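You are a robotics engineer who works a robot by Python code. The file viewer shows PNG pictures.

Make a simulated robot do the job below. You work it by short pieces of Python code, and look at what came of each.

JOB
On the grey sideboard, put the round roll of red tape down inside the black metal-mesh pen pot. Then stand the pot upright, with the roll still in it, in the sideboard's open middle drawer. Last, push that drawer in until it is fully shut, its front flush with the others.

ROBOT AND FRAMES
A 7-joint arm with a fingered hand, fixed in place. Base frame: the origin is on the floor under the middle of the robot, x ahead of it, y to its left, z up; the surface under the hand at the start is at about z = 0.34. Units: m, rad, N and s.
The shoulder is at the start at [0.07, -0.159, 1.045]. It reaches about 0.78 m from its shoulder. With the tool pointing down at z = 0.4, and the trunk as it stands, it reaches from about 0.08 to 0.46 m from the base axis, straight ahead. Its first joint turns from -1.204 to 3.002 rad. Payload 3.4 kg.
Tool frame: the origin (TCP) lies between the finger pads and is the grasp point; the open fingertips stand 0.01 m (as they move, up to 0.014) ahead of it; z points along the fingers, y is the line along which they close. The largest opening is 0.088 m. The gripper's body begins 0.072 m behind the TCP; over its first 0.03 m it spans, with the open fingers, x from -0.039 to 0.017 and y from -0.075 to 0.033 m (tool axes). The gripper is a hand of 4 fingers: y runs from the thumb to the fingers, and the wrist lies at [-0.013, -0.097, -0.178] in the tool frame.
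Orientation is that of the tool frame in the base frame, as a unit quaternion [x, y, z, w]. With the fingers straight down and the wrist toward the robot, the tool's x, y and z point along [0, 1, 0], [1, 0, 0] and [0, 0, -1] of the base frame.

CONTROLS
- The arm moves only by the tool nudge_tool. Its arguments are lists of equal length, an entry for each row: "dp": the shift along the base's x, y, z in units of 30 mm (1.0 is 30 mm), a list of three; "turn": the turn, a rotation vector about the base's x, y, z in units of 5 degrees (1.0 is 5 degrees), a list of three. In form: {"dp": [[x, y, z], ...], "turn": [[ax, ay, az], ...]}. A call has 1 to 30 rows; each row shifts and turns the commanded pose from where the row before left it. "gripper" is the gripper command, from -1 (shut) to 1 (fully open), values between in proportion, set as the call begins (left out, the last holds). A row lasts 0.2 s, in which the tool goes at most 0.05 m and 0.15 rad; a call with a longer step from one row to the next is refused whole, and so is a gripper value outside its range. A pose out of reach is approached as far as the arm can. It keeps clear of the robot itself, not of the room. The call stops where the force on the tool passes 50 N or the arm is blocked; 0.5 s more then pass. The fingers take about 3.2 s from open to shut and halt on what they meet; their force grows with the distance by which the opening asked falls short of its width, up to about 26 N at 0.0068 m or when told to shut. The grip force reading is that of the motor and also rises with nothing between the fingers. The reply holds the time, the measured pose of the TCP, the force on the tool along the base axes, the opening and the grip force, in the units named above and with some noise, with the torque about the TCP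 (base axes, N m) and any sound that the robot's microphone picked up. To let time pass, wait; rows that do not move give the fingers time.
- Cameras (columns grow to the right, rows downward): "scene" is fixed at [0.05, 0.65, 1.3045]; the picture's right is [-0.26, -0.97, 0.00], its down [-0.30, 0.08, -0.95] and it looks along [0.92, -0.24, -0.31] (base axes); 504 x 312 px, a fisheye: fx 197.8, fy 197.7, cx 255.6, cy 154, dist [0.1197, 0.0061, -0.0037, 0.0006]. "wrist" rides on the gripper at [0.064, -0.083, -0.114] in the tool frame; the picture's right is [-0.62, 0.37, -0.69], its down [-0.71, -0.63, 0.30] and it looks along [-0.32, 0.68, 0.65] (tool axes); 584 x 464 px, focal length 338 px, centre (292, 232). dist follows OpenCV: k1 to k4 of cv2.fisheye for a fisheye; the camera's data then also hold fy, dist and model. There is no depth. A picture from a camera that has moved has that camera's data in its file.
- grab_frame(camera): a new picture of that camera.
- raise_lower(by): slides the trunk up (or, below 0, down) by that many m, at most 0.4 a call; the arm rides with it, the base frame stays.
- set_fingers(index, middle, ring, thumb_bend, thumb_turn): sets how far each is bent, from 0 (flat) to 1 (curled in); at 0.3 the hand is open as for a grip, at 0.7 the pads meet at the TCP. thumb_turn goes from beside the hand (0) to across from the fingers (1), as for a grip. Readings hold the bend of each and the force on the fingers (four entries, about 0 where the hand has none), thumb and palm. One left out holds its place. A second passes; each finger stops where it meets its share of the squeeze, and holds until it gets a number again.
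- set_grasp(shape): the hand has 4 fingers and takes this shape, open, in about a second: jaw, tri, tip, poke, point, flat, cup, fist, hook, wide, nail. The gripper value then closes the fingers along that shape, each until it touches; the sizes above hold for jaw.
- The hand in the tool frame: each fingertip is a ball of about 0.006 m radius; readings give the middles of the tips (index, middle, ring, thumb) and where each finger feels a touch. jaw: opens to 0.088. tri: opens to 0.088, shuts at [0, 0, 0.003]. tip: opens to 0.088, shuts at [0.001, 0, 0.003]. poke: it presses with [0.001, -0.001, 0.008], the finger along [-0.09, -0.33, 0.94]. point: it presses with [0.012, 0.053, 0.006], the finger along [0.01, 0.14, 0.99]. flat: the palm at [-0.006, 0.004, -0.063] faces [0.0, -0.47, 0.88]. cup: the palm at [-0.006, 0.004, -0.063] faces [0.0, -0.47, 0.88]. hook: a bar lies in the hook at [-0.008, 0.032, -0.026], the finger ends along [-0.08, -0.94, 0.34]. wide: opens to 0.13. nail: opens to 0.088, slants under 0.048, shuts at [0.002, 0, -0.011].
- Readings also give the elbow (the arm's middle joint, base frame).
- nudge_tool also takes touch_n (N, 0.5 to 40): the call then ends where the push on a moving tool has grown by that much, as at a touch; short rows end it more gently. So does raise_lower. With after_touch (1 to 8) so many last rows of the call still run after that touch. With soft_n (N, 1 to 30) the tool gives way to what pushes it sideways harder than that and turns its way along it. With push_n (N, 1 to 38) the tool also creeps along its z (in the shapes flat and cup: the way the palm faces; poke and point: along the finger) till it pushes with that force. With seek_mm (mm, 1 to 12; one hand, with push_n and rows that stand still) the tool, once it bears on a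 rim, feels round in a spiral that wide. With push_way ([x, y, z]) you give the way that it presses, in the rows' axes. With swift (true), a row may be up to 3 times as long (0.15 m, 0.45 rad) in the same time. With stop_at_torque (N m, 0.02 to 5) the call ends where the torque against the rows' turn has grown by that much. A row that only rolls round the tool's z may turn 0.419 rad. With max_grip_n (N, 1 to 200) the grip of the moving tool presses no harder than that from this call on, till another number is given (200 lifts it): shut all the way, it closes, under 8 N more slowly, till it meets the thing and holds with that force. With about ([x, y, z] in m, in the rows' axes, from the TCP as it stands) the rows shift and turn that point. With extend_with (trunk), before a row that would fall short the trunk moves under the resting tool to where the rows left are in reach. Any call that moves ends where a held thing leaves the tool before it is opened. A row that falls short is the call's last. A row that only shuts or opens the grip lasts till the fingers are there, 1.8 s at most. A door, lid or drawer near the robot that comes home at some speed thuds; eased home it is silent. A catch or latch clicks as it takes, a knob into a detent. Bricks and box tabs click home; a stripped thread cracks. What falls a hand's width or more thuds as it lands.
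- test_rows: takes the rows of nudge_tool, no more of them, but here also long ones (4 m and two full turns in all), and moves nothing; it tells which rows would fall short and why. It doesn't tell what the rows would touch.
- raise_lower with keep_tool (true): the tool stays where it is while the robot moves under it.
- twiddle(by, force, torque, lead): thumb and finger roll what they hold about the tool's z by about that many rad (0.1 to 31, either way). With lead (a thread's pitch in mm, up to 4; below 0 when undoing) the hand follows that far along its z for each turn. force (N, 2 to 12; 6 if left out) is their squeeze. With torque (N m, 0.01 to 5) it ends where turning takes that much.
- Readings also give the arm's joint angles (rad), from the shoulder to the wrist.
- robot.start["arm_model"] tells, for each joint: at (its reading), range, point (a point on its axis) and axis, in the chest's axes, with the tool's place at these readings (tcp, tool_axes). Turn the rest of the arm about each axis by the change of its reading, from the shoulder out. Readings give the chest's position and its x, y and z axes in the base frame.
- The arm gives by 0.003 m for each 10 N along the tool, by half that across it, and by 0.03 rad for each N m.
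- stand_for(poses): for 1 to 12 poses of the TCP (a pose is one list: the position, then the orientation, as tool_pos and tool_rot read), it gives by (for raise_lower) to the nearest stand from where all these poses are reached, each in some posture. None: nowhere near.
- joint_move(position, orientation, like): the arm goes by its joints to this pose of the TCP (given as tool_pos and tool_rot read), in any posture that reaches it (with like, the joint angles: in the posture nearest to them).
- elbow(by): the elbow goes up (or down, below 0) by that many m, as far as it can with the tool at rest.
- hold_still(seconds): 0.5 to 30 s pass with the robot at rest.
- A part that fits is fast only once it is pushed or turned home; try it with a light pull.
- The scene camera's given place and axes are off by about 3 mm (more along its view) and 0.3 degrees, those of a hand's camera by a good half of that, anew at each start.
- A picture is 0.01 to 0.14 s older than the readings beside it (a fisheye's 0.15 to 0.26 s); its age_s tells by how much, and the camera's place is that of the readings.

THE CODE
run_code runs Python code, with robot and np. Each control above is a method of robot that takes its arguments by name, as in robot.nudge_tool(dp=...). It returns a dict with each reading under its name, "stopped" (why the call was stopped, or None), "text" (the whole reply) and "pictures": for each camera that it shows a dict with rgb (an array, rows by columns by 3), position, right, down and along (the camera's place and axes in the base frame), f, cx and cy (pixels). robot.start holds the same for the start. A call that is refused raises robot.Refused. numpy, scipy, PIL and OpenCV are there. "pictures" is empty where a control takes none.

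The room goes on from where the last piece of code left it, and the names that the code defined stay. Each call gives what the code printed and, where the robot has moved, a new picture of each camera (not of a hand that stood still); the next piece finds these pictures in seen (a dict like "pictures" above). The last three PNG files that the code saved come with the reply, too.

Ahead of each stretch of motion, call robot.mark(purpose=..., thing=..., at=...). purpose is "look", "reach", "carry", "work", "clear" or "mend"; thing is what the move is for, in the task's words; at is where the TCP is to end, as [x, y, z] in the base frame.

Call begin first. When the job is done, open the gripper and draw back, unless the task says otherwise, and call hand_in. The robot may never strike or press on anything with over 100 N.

Request:
begin()

```text
The code runs in /workdir/runs/start0.
time: 0.0
tool_pos: [0.4283, -0.0252, 1.1911]
tool_rot: [0.707, 0.707, 0.0, 0.0]
force: [-1.1, 0.4, -0.5]
wrist_torque: [0.0, 0.0, -0.02]
finger_gap: 0.0876
grasp_force: 0.1
shape: jaw
bend: [0.3, 0.3, 0.3, 0.3, 0.97]
finger forces: [0.0, 0.1, 0.0, 0.1, 0.0, 0.0]
fingertips: [[0.0054, 0.0489, 0.0025], [-0.009, 0.0501, 0.0027], [-0.0227, 0.05, 0.0002], [0.0007, -0.0503, 0.0017]]
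joint angles: [2.96, 0.398, 0.909, 1.632, -0.885, -1.283, 0.897]
elbow: [0.1358, -0.2463, 1.3031]
trunk travel left (down, up): [-0.668, 0.172]
chest position: [0.0009, -0.0008, 1.0447]
chest axes: [[1.0, 0.0004, -0.0002], [-0.0004, 1.0, 0.0009], [0.0002, -0.0009, 1.0]]
at 0 s; pictures: scene, wrist
```

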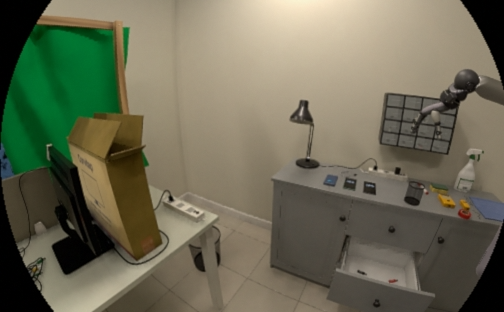

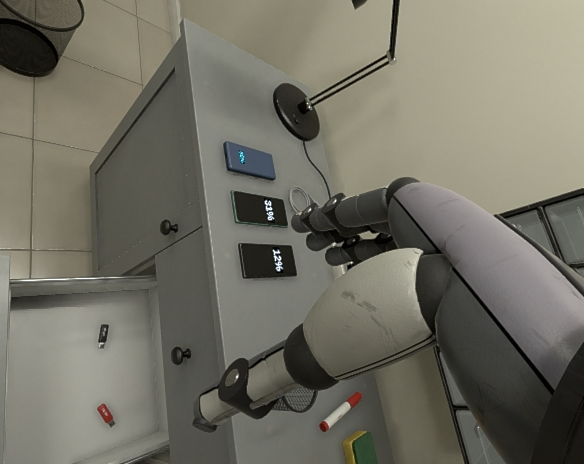

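```python
from PIL import Image
import cv2, json
s=robot.start
print(s.keys())
print(s['text'])
print(s['arm_model'])
for k,v in s['pictures'].items():
    print(k,{a:b for a,b in v.items() if a!='rgb'})
im=Image.fromarray(s['pictures']['scene']['rgb'])
im.crop((300,130,504,312)).resize((204*6,182*6),Image.BICUBIC).save('a.png')
im=Image.fromarray(s['pictures']['wrist']['rgb'])
im.resize((584*2,464*2),Image.BICUBIC).save('b.png')
```

```text
dict_keys(['stopped', 'text', 'time', 'tool_pos', 'tool_rot', 'force', 'wrist_torque', 'finger_gap', 'grasp_force', 'shape', 'bend', 'finger forces', 'fingertips', 'joint angles', 'elbow', 'trunk travel left (down, up)', 'chest position', 'chest axes', 'pictures', 'arm_model'])
time: 0.0
tool_pos: [0.4283, -0.0252, 1.1911]
tool_rot: [0.707, 0.707, 0.0, 0.0]
force: [-1.1, 0.4, -0.5]
wrist_torque: [0.0, 0.0, -0.02]
finger_gap: 0.0876
grasp_force: 0.1
shape: jaw
bend: [0.3, 0.3, 0.3, 0.3, 0.97]
finger forces: [0.0, 0.1, 0.0, 0.1, 0.0, 0.0]
fingertips: [[0.0054, 0.0489, 0.0025], [-0.009, 0.0501, 0.0027], [-0.0227, 0.05, 0.0002], [0.0007, -0.0503, 0.0017]]
joint angles: [2.96, 0.398, 0.909, 1.632, -0.885, -1.283, 0.897]
elbow: [0.1358, -0.2463, 1.3031]
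trunk travel left (down, up): [-0.668, 0.172]
chest position: [0.0009, -0.0008, 1.0447]
chest axes: [[1.0, 0.0004, -0.0002], [-0.0004, 1.0, 0.0009], [0.0002, -0.0009, 1.0]]
{'at': [2.96008, 0.39846, 0.90844, 1.63241, -0.88541, -1.28264, 0.89745], 'range': [[-1.15192, 2.96706], [-0.40143, 2.56563], [-2.56563, 2.56563], [0.03491, 2.51327], [-2.86234, 2.86234], [-2.00713, 2.00713], [-3.00197, 3.00197]], 'point': [[0.0698, -0.0912, 0.0004], [0.0698, -0.1579, 0.0004], [0.0838, -0.1904, 0.0765], [0.1352, -0.2454, 0.2595], [0.2017, -0.1851, 0.2981], [0.3306, -0.0362, 0.3246], [0.3638, -0.0362, 0.2807]], 'axis': [[0.0, -1.0, 0.0009], [0.9836, -0.0002, -0.1804], [0.1663, -0.3873, 0.9068], [-0.7326, 0.567, 0.3765], [0.6485, 0.7494, 0.1332], [0.6237, -0.6235, 0.4714], [0.6027, -0.0005, -0.798]], 'slides': [False, False, False, False, False, False, False], 'tcp': [0.4277, -0.0237, 0.1469], 'tool_axes': [[0.0002, 1.0, -0.0005], [1.0, -0.0002, 0.001], [0.001, -0.0005, -1.0]]}
scene {'position': array([0.05  , 0.65  , 1.3045]), 'right': array([-0.2565, -0.9665,  0.    ]), 'down': array([-0.3021,  0.0802, -0.9499]), 'along': array([ 0.9181, -0.2436, -0.3126]), 'f': 197.8, 'cx': 255.6, 'cy': 154.0, 'fy': 197.7, 'dist': array([ 0.1197,  0.0061, -0.0037,  0.0006]), 'model': 'fisheye', 'age_s': 0.23}
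wrist {'position': array([0.3446, 0.0396, 1.3059]), 'right': array([ 0.3681, -0.6192,  0.6937]), 'down': array([-0.6294, -0.7151, -0.3044]), 'along': array([ 0.6845, -0.3245, -0.6529]), 'f': 338.4, 'cx': 292.0, 'cy': 232.0, 'age_s': 0.024}
at 0 s; pictures: a.png, b.png
```

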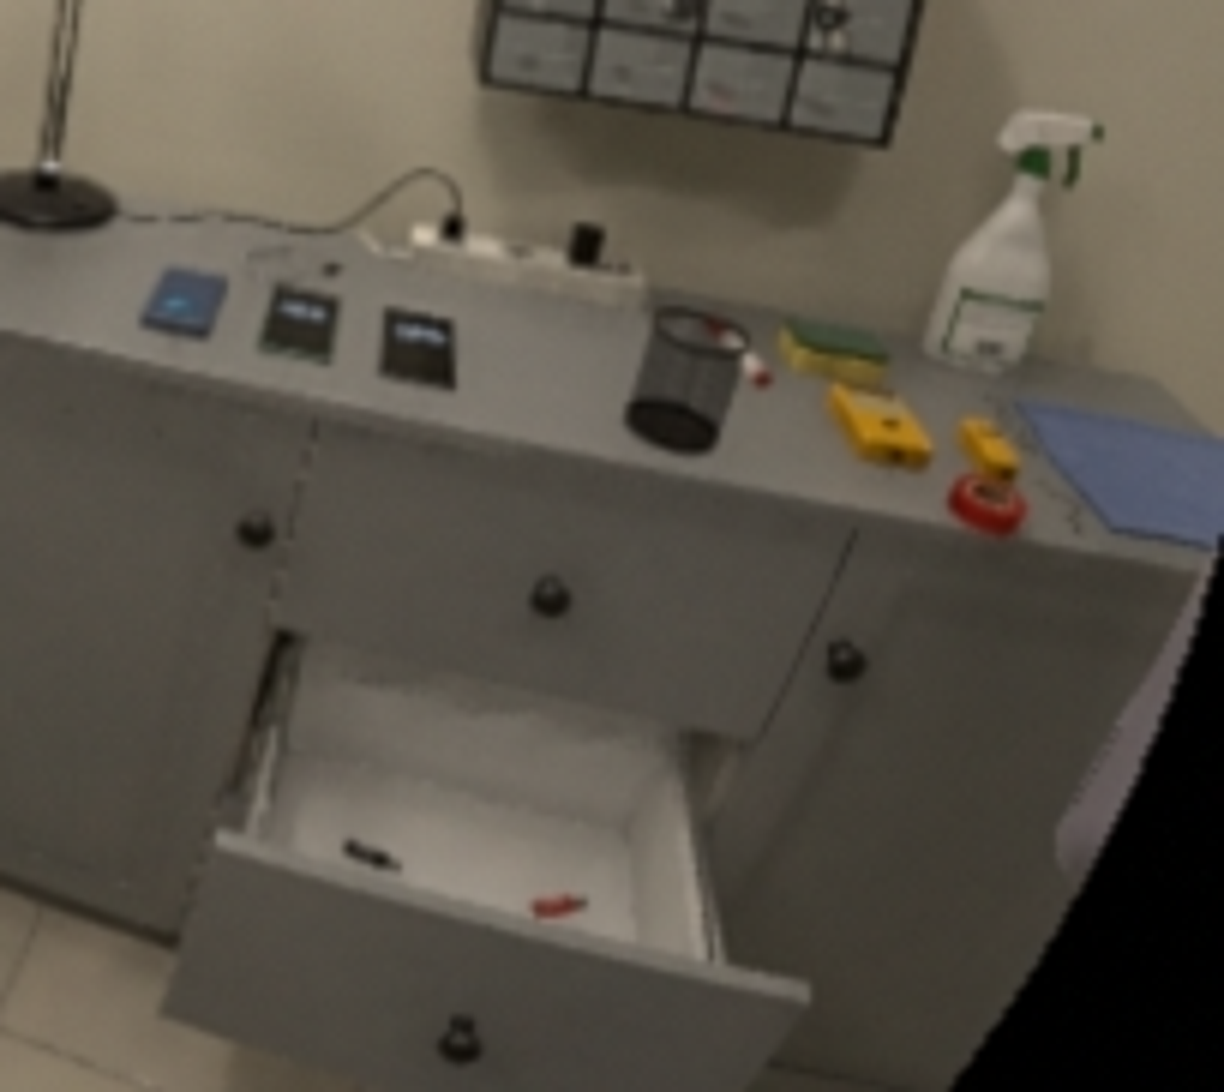

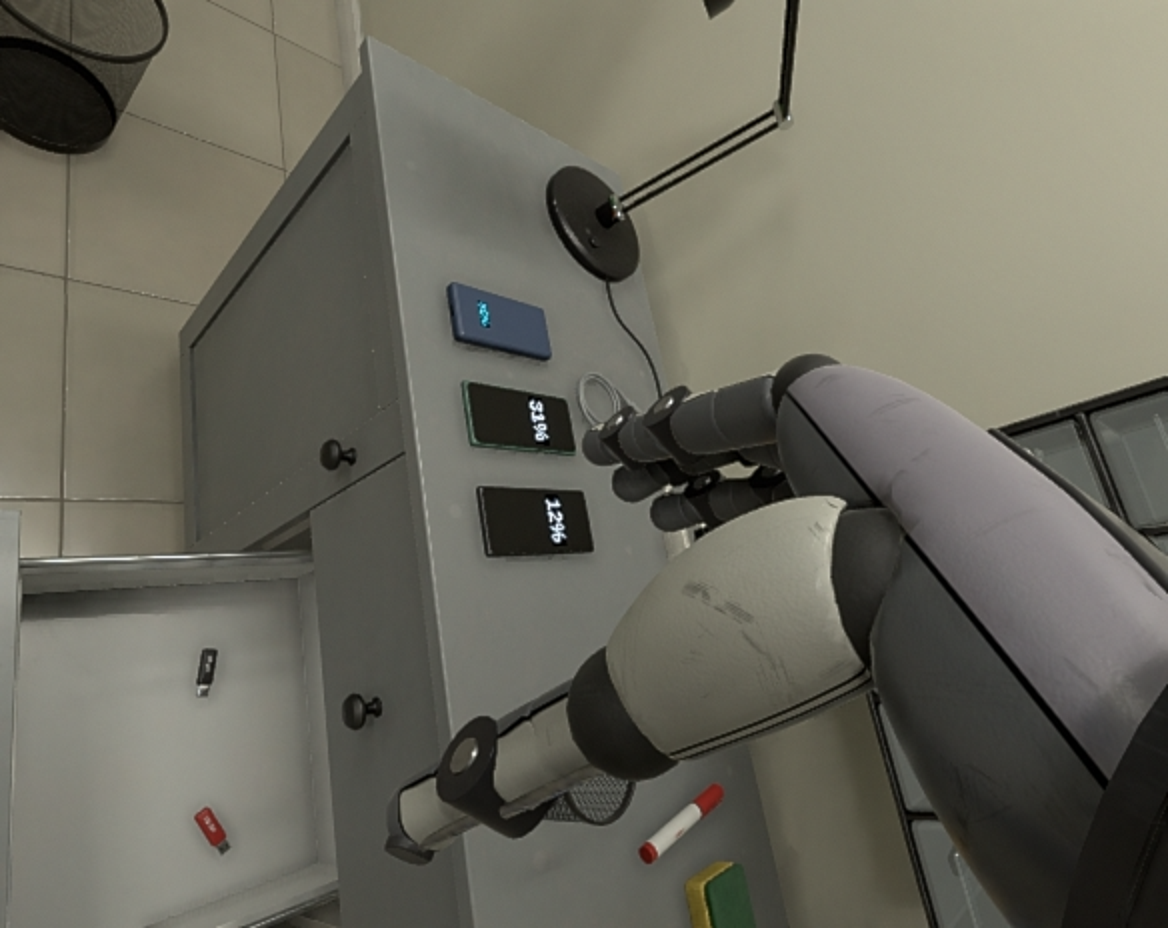

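```python
from scipy.spatial.transform import Rotation as R
from PIL import ImageDraw
np.set_printoptions(precision=4,suppress=True,linewidth=160)
def grab(cam,n=6):
    ps=[robot.grab_frame(camera=cam)['pictures'][cam] for _ in range(n)]
    p=dict(ps[-1]); p['rgb']=np.mean([q['rgb'].astype(float) for q in ps],0).round().astype(np.uint8)
    for k in ('position','right','down','along'): p[k]=np.mean([q[k] for q in ps],0)
    return p
def ray(p,u,v):
    if p.get('model')=='fisheye':
        x=(u-p['cx'])/p['f']; y=(v-p['cy'])/p['fy']; rd=np.hypot(x,y); th=rd; k=p['dist']
        for _ in range(30):
            g=th*(1+k[0]*th**2+k[1]*th**4+k[2]*th**6+k[3]*th**8)-rd
            dg=1+3*k[0]*th**2+5*k[1]*th**4+7*k[2]*th**6+9*k[3]*th**8
            th-=g/dg
        d=np.array([x/rd*np.sin(th),y/rd*np.sin(th),np.cos(th)])
    else:
        d=np.array([(u-p['cx'])/p['f'],(v-p['cy'])/p['f'],1.])
    d=d[0]*p['right']+d[1]*p['down']+d[2]*p['along']
    return np.array(p['position']),d/np.linalg.norm(d)
def proj(p,X):
    X=np.atleast_2d(np.array(X,float))-p['position']
    x=X@p['right'];y=X@p['down'];z=X@p['along']
    if p.get('model')=='fisheye':
        r=np.hypot(x,y);th=np.arctan2(r,z);k=p['dist']
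        rd=th*(1+k[0]*th**2+k[1]*th**4+k[2]*th**6+k[3]*th**8)
        return np.c_[p['cx']+p['f']*rd*x/r,p['cy']+p['fy']*rd*y/r]
    return np.c_[p['cx']+p['f']*x/z,p['cy']+p['f']*y/z]
def tri(*rs):
    A=np.zeros((3,3));b=np.zeros(3)
    for o,d in rs:
        M=np.eye(3)-np.outer(d,d);A+=M;b+=M@o
    X=np.linalg.solve(A,b)
    return X,[round(float(np.linalg.norm(np.cross(X-o,d))),4) for o,d in rs]
def onz(p,u,v,z):
    o,d=ray(p,u,v);return o+d*(z-o[2])/d[2]
def crop(p,box,k,fn,pts=None,gain=1,grid=10,lines=None):
    a=np.clip(p['rgb'].astype(float)*gain,0,255).astype(np.uint8)
    im=Image.fromarray(a).crop(box).resize(((box[2]-box[0])*k,(box[3]-box[1])*k),Image.BICUBIC)
    d=ImageDraw.Draw(im)
    T=lambda u,v:((u+.5-box[0])*k,(v+.5-box[1])*k)
    if grid:
        for u in range((box[0]//grid+1)*grid,box[2],grid):
            x,_=T(u,0);d.line([x,0,x,8],fill=(255,255,0));d.text((x-8,9),str(u),fill=(255,255,0))
        for v in range((box[1]//grid+1)*grid,box[3],grid):
            _,y=T(0,v);d.line([0,y,8,y],fill=(255,255,0));d.text((10,y-5),str(v),fill=(255,255,0))
    if pts is not None:
        for u,v in pts:
            x,y=T(u,v);d.ellipse([x-1.5,y-1.5,x+1.5,y+1.5],fill=(0,255,0))
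    if lines is not None:
        for L in lines: d.line([T(u,v) for u,v in L],fill=(0,255,255),width=1)
    im.save(fn)
S0=grab('scene',12);W0=grab('wrist',6)
crop(S0,(395,170,485,230),14,'a.png',gain=1.4)
crop(S0,(320,205,450,312),9,'b.png',gain=1.6)
crop(W0,(0,200,390,464),3,'c.png',gain=1.3,grid=20)
```

```text
at 0 s; pictures: a.png, b.png, c.png
```

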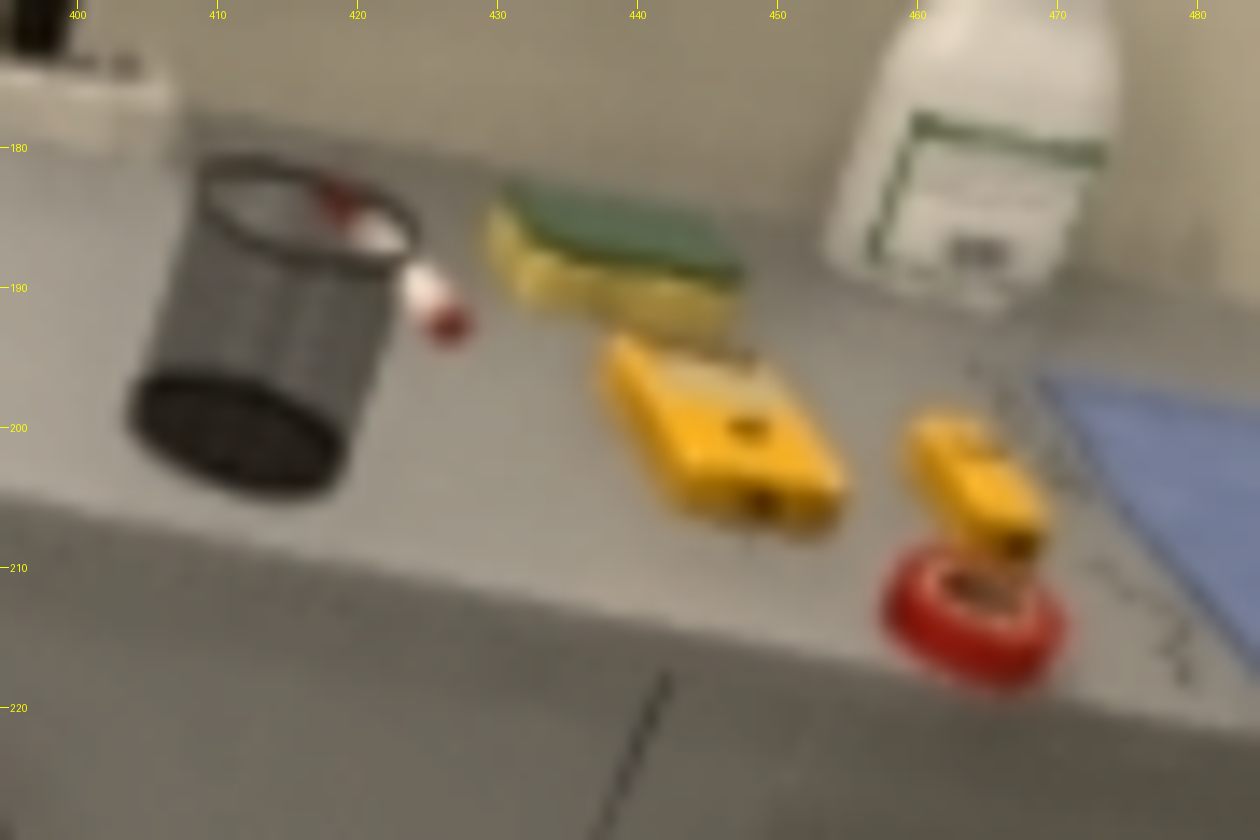

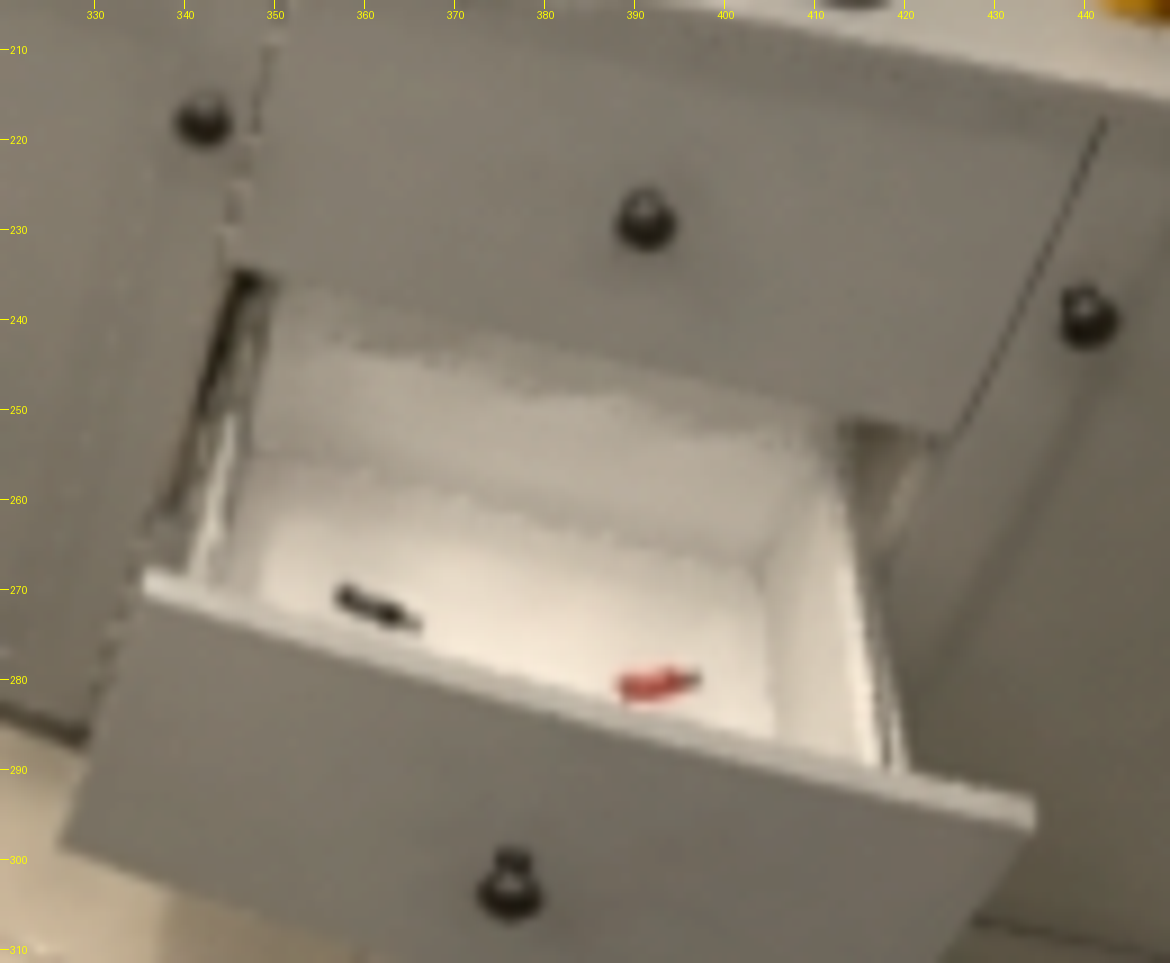

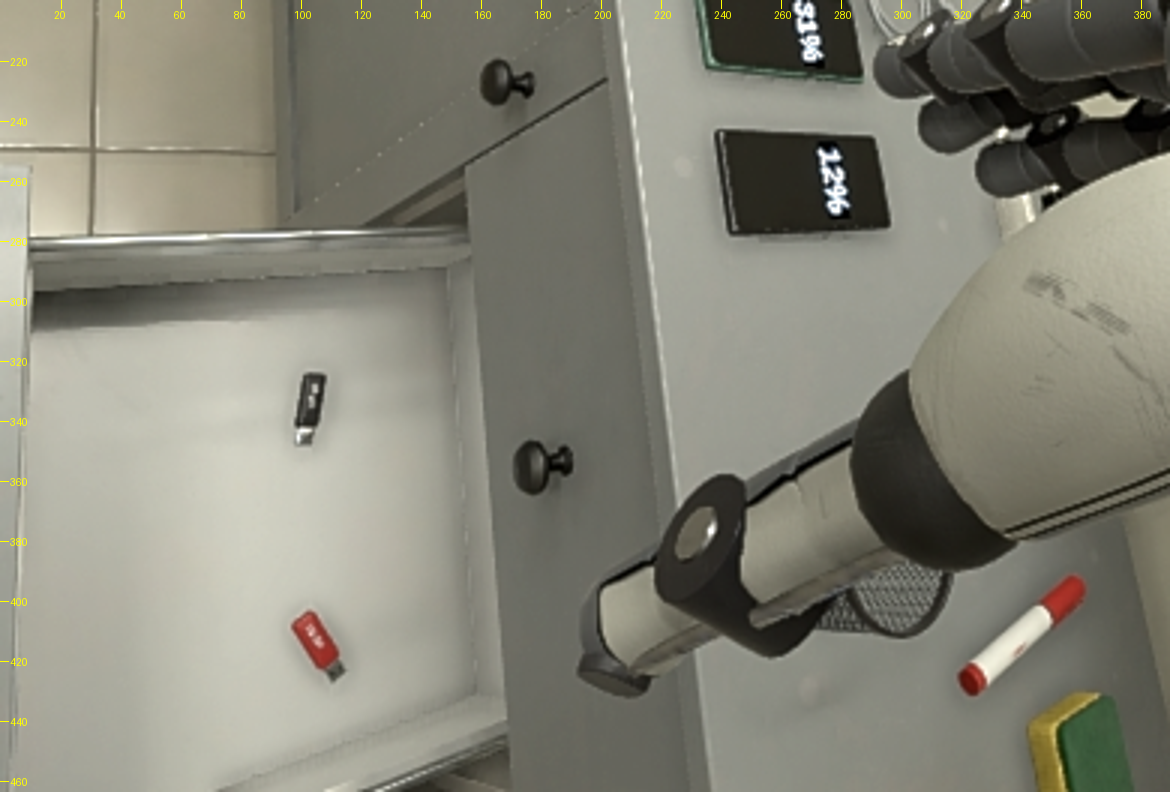

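```python
pairs={'knobL':((342.1,218.2),(164.8,226.5)),'knobTop':((391.2,229.4),(176.5,355)),
'usbB':((360.5,271.8),(103,333)),'usbR':((391.7,280.6),(104.3,412.7)),
'markerEnd':((426.5,192.7),(323.3,426)),'markerCap':((418.5,184),(354,398.5)),
'topdrawerBL':((345,234),(155,254)),
'frontTL_back':((336.5,267.5),(9.5,255)),
'floorBR':((404,267.5),(157.5,430)),
'phone':((369.3,187.6),(267,260)),
'phone2':((349.5,183.3),(259.5,208)),
'bank':((330.4,180),(249,160)),
}
for k,(a,b) in pairs.items(): print(k,*tri(ray(S0,*a),ray(W0,*b)))
crop(S0,(265,150,385,210),10,'a.png',gain=1.4)
crop(W0,(150,0,350,300),4,'c.png',gain=1.3,grid=20)
```

```text
knobL [ 0.7402 -0.0164  0.6631] [0.0019, 0.0019]
knobTop [ 0.5561 -0.198   0.6679] [0.001, 0.001]
usbB [ 0.5922 -0.1224  0.3487] [0.0014, 0.0014]
usbR [ 0.4602 -0.249   0.3501] [0.0009, 0.0009]
markerEnd [ 0.5736 -0.4656  0.8185] [0.0007, 0.0007]
markerCap [ 0.6674 -0.5306  0.8172] [0.0031, 0.0031]
topdrawerBL [ 0.735  -0.0567  0.5488] [0.0022, 0.0022]
frontTL_back [0.5484 0.1273 0.5443] [0.0005, 0.0005]
floorBR [ 0.4896 -0.383   0.364 ] [0.0004, 0.0004]
phone [ 0.7571 -0.189   0.8117] [0.002, 0.002]
phone2 [ 0.8374 -0.1114  0.8129] [0.0021, 0.0021]
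bank [ 0.9096 -0.0282  0.8132] [0.0019, 0.0019]
at 0 s; pictures: a.png, c.png
```

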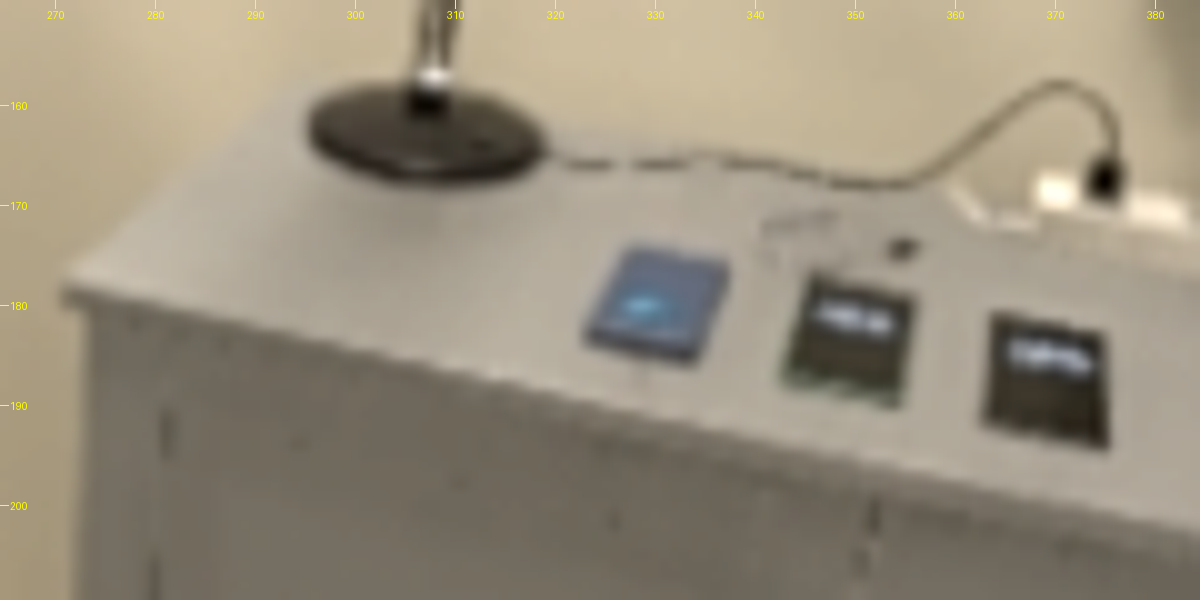

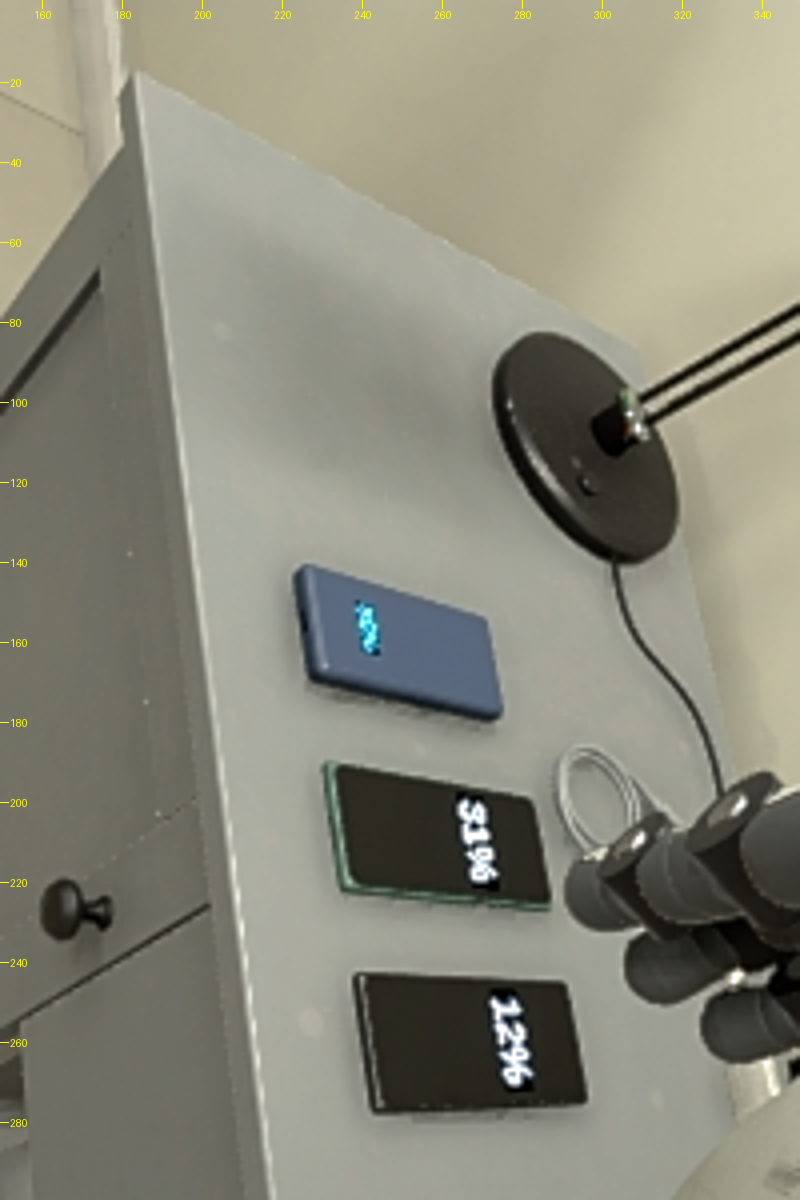

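```python
print(tri(ray(S0,270.7,177.8),ray(W0,183.7,17.5)))
ZT=0.805
E=[onz(W0,*q,ZT) for q in [(183.7,17.5),(200,155),(217.2,299),(236,463)]]
E2=[onz(S0,*q,ZT) for q in [(270.7,177.8),(350,195.5),(395,204.8),(443,214.3),(484,221.8)]]
print(np.array(E),np.array(E2))
for L in (E,E2):
    L=np.array(L)[:,:2];u,s_,vt=np.linalg.svd(L-L.mean(0));print(vt[0],np.degrees(np.arctan2(*vt[0][::-1])))
print('tape',onz(S0,464.7,211.6,ZT+.019),'pot',onz(S0,411.3,200.6,ZT+.003))
def ortho(p,z,x0,x1,y0,y1,res,fn=None,gain=1.3):
    xs=np.arange(x1,x0,-res);ys=np.arange(y1,y0,-res)
    X,Y=np.meshgrid(xs,ys,indexing='ij')
    uv=proj(p,np.c_[X.ravel(),Y.ravel(),np.full(X.size,z)]).astype(np.float32).reshape(*X.shape,2)
    a=cv2.remap(p['rgb'],uv[...,0],uv[...,1],cv2.INTER_CUBIC)
    im=Image.fromarray(np.clip(a*gain,0,255).astype(np.uint8));d=ImageDraw.Draw(im)
    st=0.05 if res>0.0004 else 0.02
    for x in np.arange(np.ceil(x0/st)*st,x1,st):
        d.text((0,(x1-x)/res-5),'%.2f'%x,fill=(255,255,0))
        for y in np.arange(np.ceil(y0/st)*st,y1,st):
            cx,cy=(y1-y)/res,(x1-x)/res;d.line([cx-2,cy,cx+2,cy],fill=(0,255,0));d.line([cx,cy-2,cx,cy+2],fill=(0,255,0))
    for y in np.arange(np.ceil(y0/st)*st,y1,st): d.text(((y1-y)/res-12,0),'%.2f'%y,fill=(255,255,0))
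    if fn: im.save(fn)
    return im
ortho(S0,ZT+.01,0.1,0.8,-0.8,0.0,0.0007,'a.png')
```

```text
(array([1.0689, 0.285 , 0.7969]), [0.0021, 0.0021])
[[ 1.0539  0.2797  0.805 ]
 [ 0.8166  0.0439  0.805 ]
 [ 0.6212 -0.1507  0.805 ]
 [ 0.4442 -0.3251  0.805 ]] [[ 1.0572  0.2901  0.805 ]
 [ 0.7365 -0.0317  0.805 ]
 [ 0.5776 -0.1923  0.805 ]
 [ 0.4082 -0.3613  0.805 ]
 [ 0.256  -0.5151  0.805 ]]
[-0.7098 -0.7044] -135.21585537410036
[-0.7054 -0.7088] -134.86248766396977
tape [ 0.3489 -0.4673  0.824 ] pot [ 0.5663 -0.3112  0.808 ]
at 0 s; pictures: a.png
```

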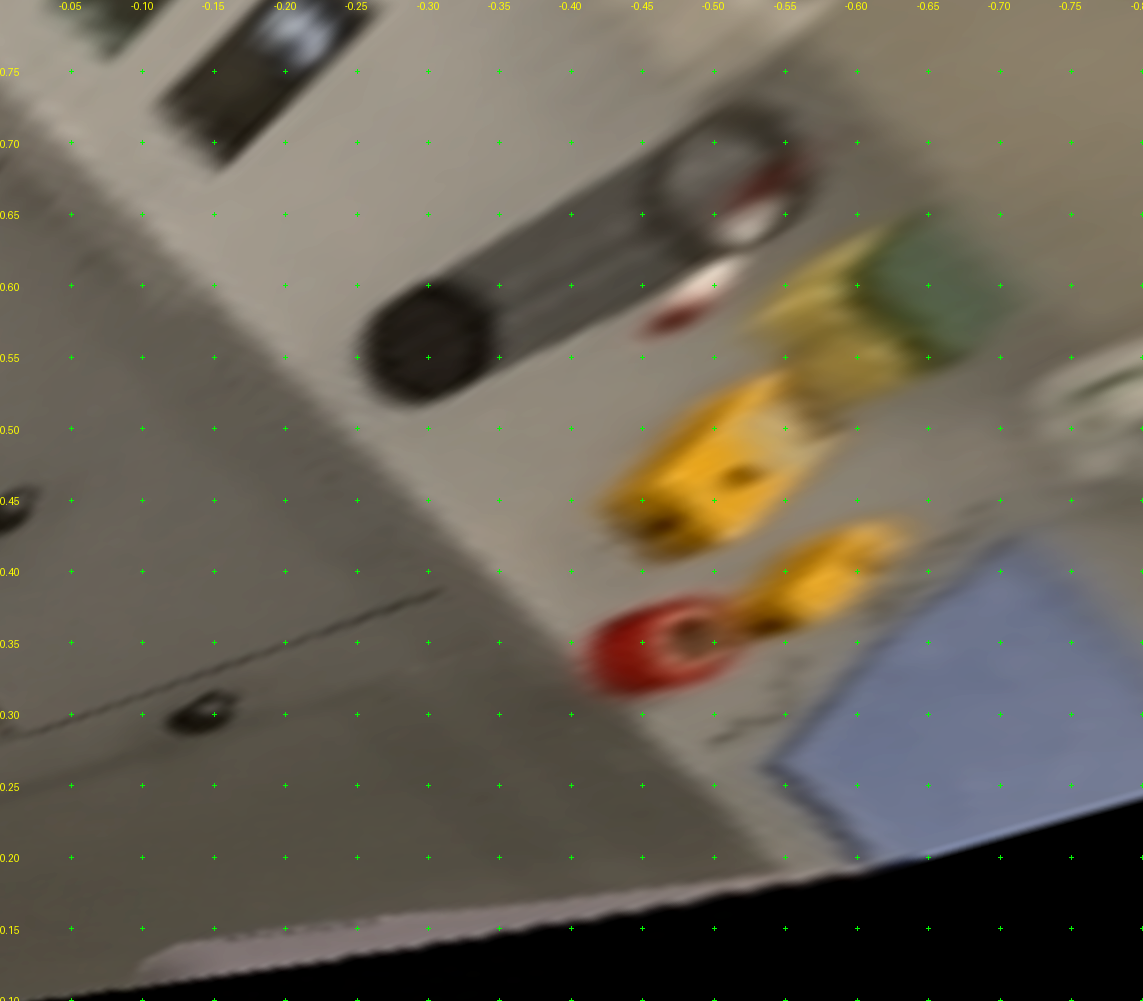

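```python
N=np.array([1,-1,0])/2**.5;Tt=np.array([1,1,0])/2**.5;Z=np.array([0,0,1.])
R0=np.array([[0,1,0],[1,0,0],[0,0,-1.]]).T
def ori(yaw,pitch=0,roll=0):
    # yaw: heading of tool y ; pitch>0: fingers point forward (towards heading); roll about tool y
    return R.from_euler('z',yaw,degrees=True)*R.from_euler('y',-pitch,degrees=True)*R.from_euler('x',roll,degrees=True)*R.from_matrix(R0)
print(ori(0,20).as_matrix())
last=robot.start
cmd_p=np.array(last['tool_pos']);cmd_R=R.from_quat(last['tool_rot'])
def rows_to(p0,r0,p1,r1,n):
    return [list((np.array(p1)-p0)/n/.03)]*n,[list((r1*r0.inv()).as_rotvec()/n/np.radians(5))]*n
for yaw in (-20,-35,-50):
    dp,tn=rows_to(cmd_p,cmd_R,[0.36,-0.48,0.92],ori(yaw,15),10)
    dp.append([0,0,-0.11/.03]);tn.append([0,0,0])
    print(yaw,robot.test_rows(dp=dp,turn=tn)['text'])
tips=cmd_p+cmd_R.apply(np.array(last['fingertips']))
crop(S0,(400,60,504,150),11,'a.png',gain=1.6,pts=proj(S0,np.r_[tips,[cmd_p]]))
crop(W0,(170,150,584,464),3,'b.png',gain=1.4,pts=proj(W0,np.r_[tips,[cmd_p]]),grid=20)
```

```text
[[ 0.      0.9397  0.342 ]
 [ 1.      0.      0.    ]
 [ 0.      0.342  -0.9397]]
-20 every row is in reach
fingertips at the last pose, as now bent (base frame): [[0.407, -0.491, 0.822], [0.403, -0.505, 0.821], [0.397, -0.518, 0.824], [0.315, -0.463, 0.797]]
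-35 every row is in reach
fingertips at the last pose, as now bent (base frame): [[0.402, -0.503, 0.822], [0.395, -0.515, 0.821], [0.386, -0.526, 0.824], [0.321, -0.452, 0.797]]
-50 every row is in reach
fingertips at the last pose, as now bent (base frame): [[0.395, -0.513, 0.822], [0.385, -0.523, 0.821], [0.373, -0.531, 0.824], [0.329, -0.443, 0.797]]
at 0 s; pictures: scene, wrist, a.png, b.png
```

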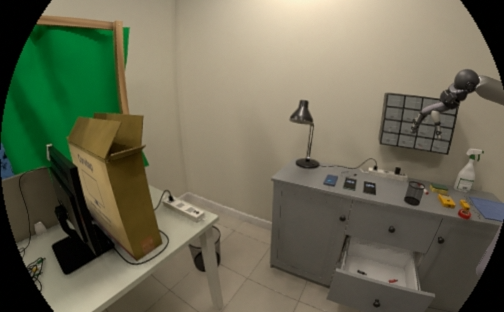

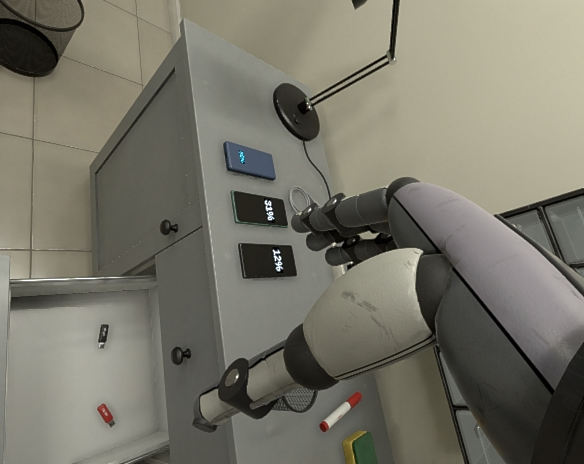

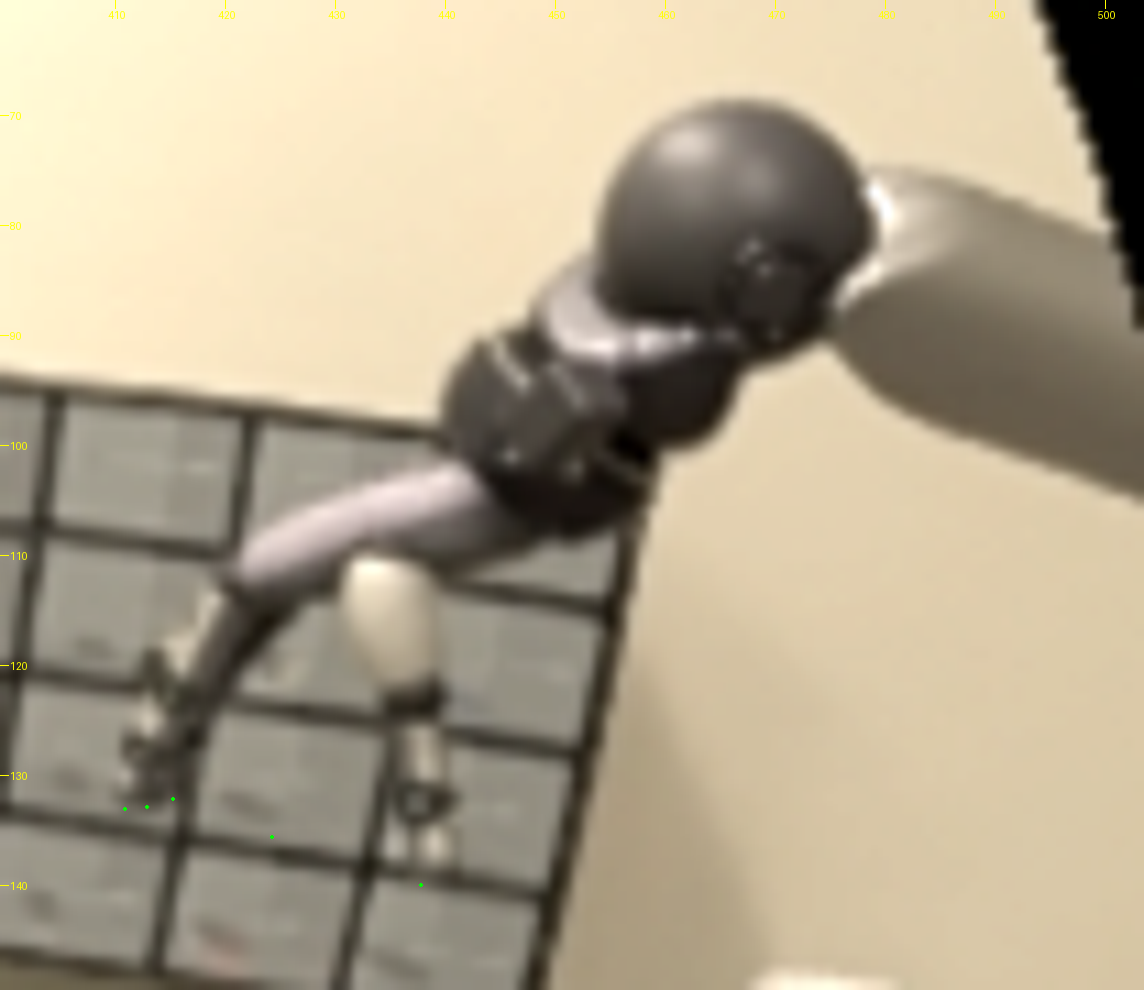

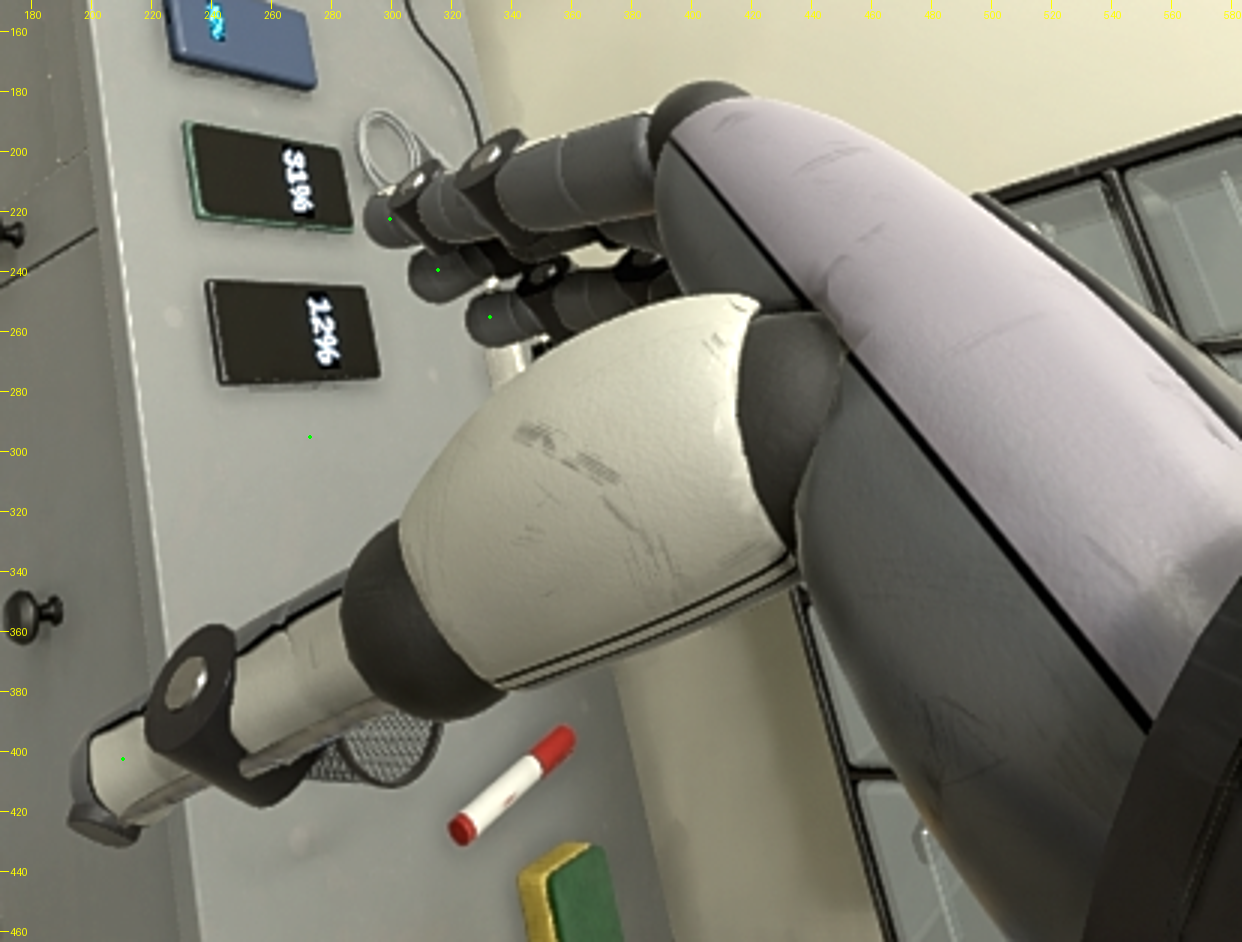

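```python
Rs=R.from_quat(robot.start['tool_rot']);Ps=np.array(robot.start['tool_pos'])
camT={k:Rs.inv().apply(W0[k]) for k in ('right','down','along')};camP=np.array([0.064,-0.083,-0.114])
def vcam(p,r):
    d={k:r.apply(v) for k,v in camT.items()};d['position']=np.array(p)+r.apply(camP);d.update(f=338.4,cx=292,cy=232);return d
tape=np.array([0.352,-0.475,0.81]);pot=np.array([0.57,-0.32,0.8])
for p in ([0.37,-0.40,0.98],[0.36,-0.44,0.95],[0.36,-0.47,0.92],[0.36,-0.48,0.87]):
  for yaw in (-25,-35):
    c=vcam(p,ori(yaw,12))
    print(p,yaw,proj(c,[tape,pot,pot+[0,0,.1]]).round().tolist())
AM=robot.start['arm_model']
def fk(q,chest):
    pts=[np.array(x,float) for x in AM['point']];ax=[np.array(x,float) for x in AM['axis']]
    tcp=np.array(AM['tcp'],float);ta=np.array(AM['tool_axes'],float)
    for i in range(7):
        r=R.from_rotvec(ax[i]/np.linalg.norm(ax[i])*(q[i]-AM['at'][i]));o=pts[i]
        for j in range(i+1,7): pts[j]=o+r.apply(pts[j]-o);ax[j]=r.apply(ax[j])
        tcp=o+r.apply(tcp-o);ta=r.apply(ta)
    return np.array(pts)+chest,tcp+chest,ta
for nm,p,r in [('potin',[0.585,-0.325,0.85],ori(-25,15)),('potabove',[0.585,-0.325,0.95],ori(-25,15)),('potgrasp',[0.57,-0.32,0.88],ori(-20,0)),('drawer',[0.45,-0.1,0.425],ori(0,0))]:
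    print(nm,robot.stand_for(poses=[list(p)+list(r.as_quat())])['text'])
```

```text
[0.37, -0.4, 0.98] -25 [[184.0, 414.0], [62.0, 135.0], [116.0, 61.0]]
[0.37, -0.4, 0.98] -35 [[188.0, 396.0], [11.0, 124.0], [61.0, 37.0]]
[0.36, -0.44, 0.95] -25 [[163.0, 387.0], [28.0, 77.0], [83.0, -22.0]]
[0.36, -0.44, 0.95] -35 [[165.0, 377.0], [-42.0, 61.0], [6.0, -61.0]]
[0.36, -0.47, 0.92] -25 [[146.0, 370.0], [-5.0, 20.0], [52.0, -111.0]]
[0.36, -0.47, 0.92] -35 [[149.0, 369.0], [-96.0, -6.0], [-55.0, -179.0]]
[0.36, -0.48, 0.87] -25 [[181.0, 345.0], [2.0, -53.0], [71.0, -232.0]]
[0.36, -0.48, 0.87] -35 [[183.0, 347.0], [-107.0, -99.0], [-59.0, -356.0]]
potin by: 0.0
potabove by: 0.0
potgrasp by: 0.0
drawer by: -0.1
at 0 s; pictures: scene, wrist
```

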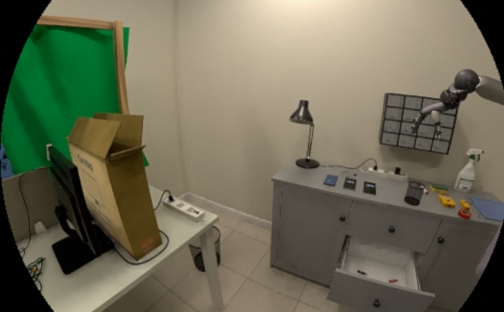

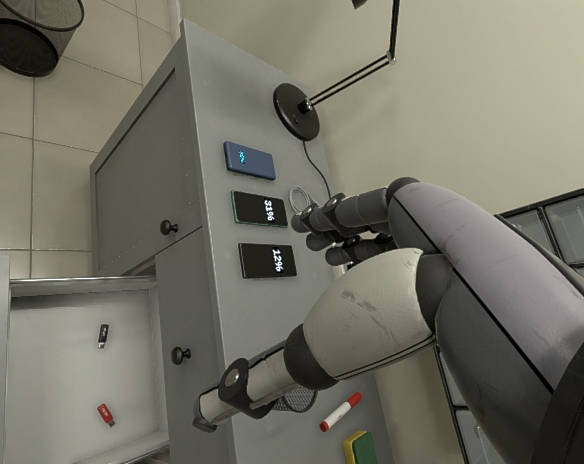

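```python
from scipy.spatial.transform import Slerp
from scipy.interpolate import PchipInterpolator
def g(w): return float(np.clip(2*w/0.088-1,-1,1))
def plan(wps,n,p0=None,r0=None):
    p0=cmd_p if p0 is None else p0; r0=cmd_R if r0 is None else r0
    P=np.array([p0]+[w[0] for w in wps],float);Rr=R.concatenate([r0]+[w[1] for w in wps])
    L=np.r_[0,np.cumsum([max(np.linalg.norm(P[i+1]-P[i]),0.25*(Rr[i+1]*Rr[i].inv()).magnitude(),1e-6) for i in range(len(wps))])]
    L/=L[-1];u=np.linspace(0,1,n+1);s=np.clip(0.25*u+0.75*(3*u**2-2*u**3),0,1)
    PP=PchipInterpolator(L,P)(s);RR=Slerp(L,Rr)(s)
    dp=(np.diff(PP,axis=0)/.03).tolist();tn=[((RR[i+1]*RR[i].inv()).as_rotvec()/np.radians(5)).tolist() for i in range(n)]
    return dp,tn
def show(r):
    global last
    last=r;print(r['text'])
def go(wps,n,**kw):
    global cmd_p,cmd_R
    dp,tn=plan(wps,n)
    r=robot.nudge_tool(dp=dp,turn=tn,**kw)
    if r['stopped'] or 'push_n' in kw or 'soft_n' in kw:
        cmd_p=np.array(r['tool_pos']);cmd_R=R.from_quat(r['tool_rot'])
    else:
        cmd_p=np.array(wps[-1][0],float);cmd_R=wps[-1][1]
    show(r);print('err',np.array(r['tool_pos'])-wps[-1][0],np.degrees((R.from_quat(r['tool_rot'])*wps[-1][1].inv()).as_rotvec()))
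    return r
robot.mark(purpose='reach',thing='roll of red tape',at=[0.372,-0.485,0.815])
show(robot.set_grasp(shape='tri'))
r=go([([0.375,-0.40,0.97],ori(-25,10))],16,gripper=g(0.028))
W1=grab('wrist');S1=grab('scene',10)
crop(W1,(0,0,584,464),2,'a.png',gain=1.2,grid=20)
```

```text
time: 0.9
tool_pos: [0.4283, -0.0253, 1.1913]
tool_rot: [0.707, 0.707, 0.0, 0.0]
force: [-0.3, -0.5, -0.2]
wrist_torque: [0.0, -0.01, -0.01]
finger_gap: 0.0864
grasp_force: 0.1
shape: tri
bend: [0.31, 0.3, 0.93, 0.3, 0.97]
finger forces: [0.1, 0.0, 0.0, 0.0, 0.0, 0.0]
fingertips: [[0.0066, 0.0494, 0.0018], [-0.0071, 0.0502, 0.0025], [-0.0212, -0.0054, -0.0439], [0.0007, -0.0503, 0.0017]]
joint angles: [2.96, 0.398, 0.909, 1.632, -0.885, -1.283, 0.897]
elbow: [0.1341, -0.2482, 1.3049]
trunk travel left (down, up): [-0.668, 0.172]
chest position: [0.0009, -0.0008, 1.0447]
chest axes: [[1.0, -0.0001, -0.0002], [0.0001, 1.0, 0.0009], [0.0002, -0.0009, 1.0]]
time: 5.5
tool_pos: [0.373, -0.3995, 0.9711]
tool_rot: [0.841, 0.534, 0.046, 0.074]
force: [0.2, -0.7, 0.6]
wrist_torque: [-0.03, -0.01, -0.03]
finger_gap: 0.0283
grasp_force: 0.0
shape: tri
bend: [0.57, 0.58, 0.95, 0.57, 1.0]
finger forces: [0.1, 0.1, 0.1, 0.0, 0.0, 0.1]
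fingertips: [[0.0076, 0.0192, 0.0026], [-0.0067, 0.02, 0.0031], [-0.0204, -0.0067, -0.0461], [-0.0005, -0.0215, 0.003]]
joint angles: [2.517, 2.011, 1.182, 2.318, -2.082, -1.562, 0.66]
elbow: [0.023, -0.4217, 0.9621]
joints allow a turn about the tool's z of: [0.873, -3.665]
trunk travel left (down, up): [-0.668, 0.172]
chest position: [0.0008, -0.0022, 1.0454]
chest axes: [[1.0, 0.0, 0.0002], [0.0, 1.0, 0.0018], [-0.0002, -0.0018, 1.0]]
err [-0.002   0.0005  0.0011] [-0.0847  0.0433 -0.1806]
at 6 s; pictures: scene, wrist, a.png
```

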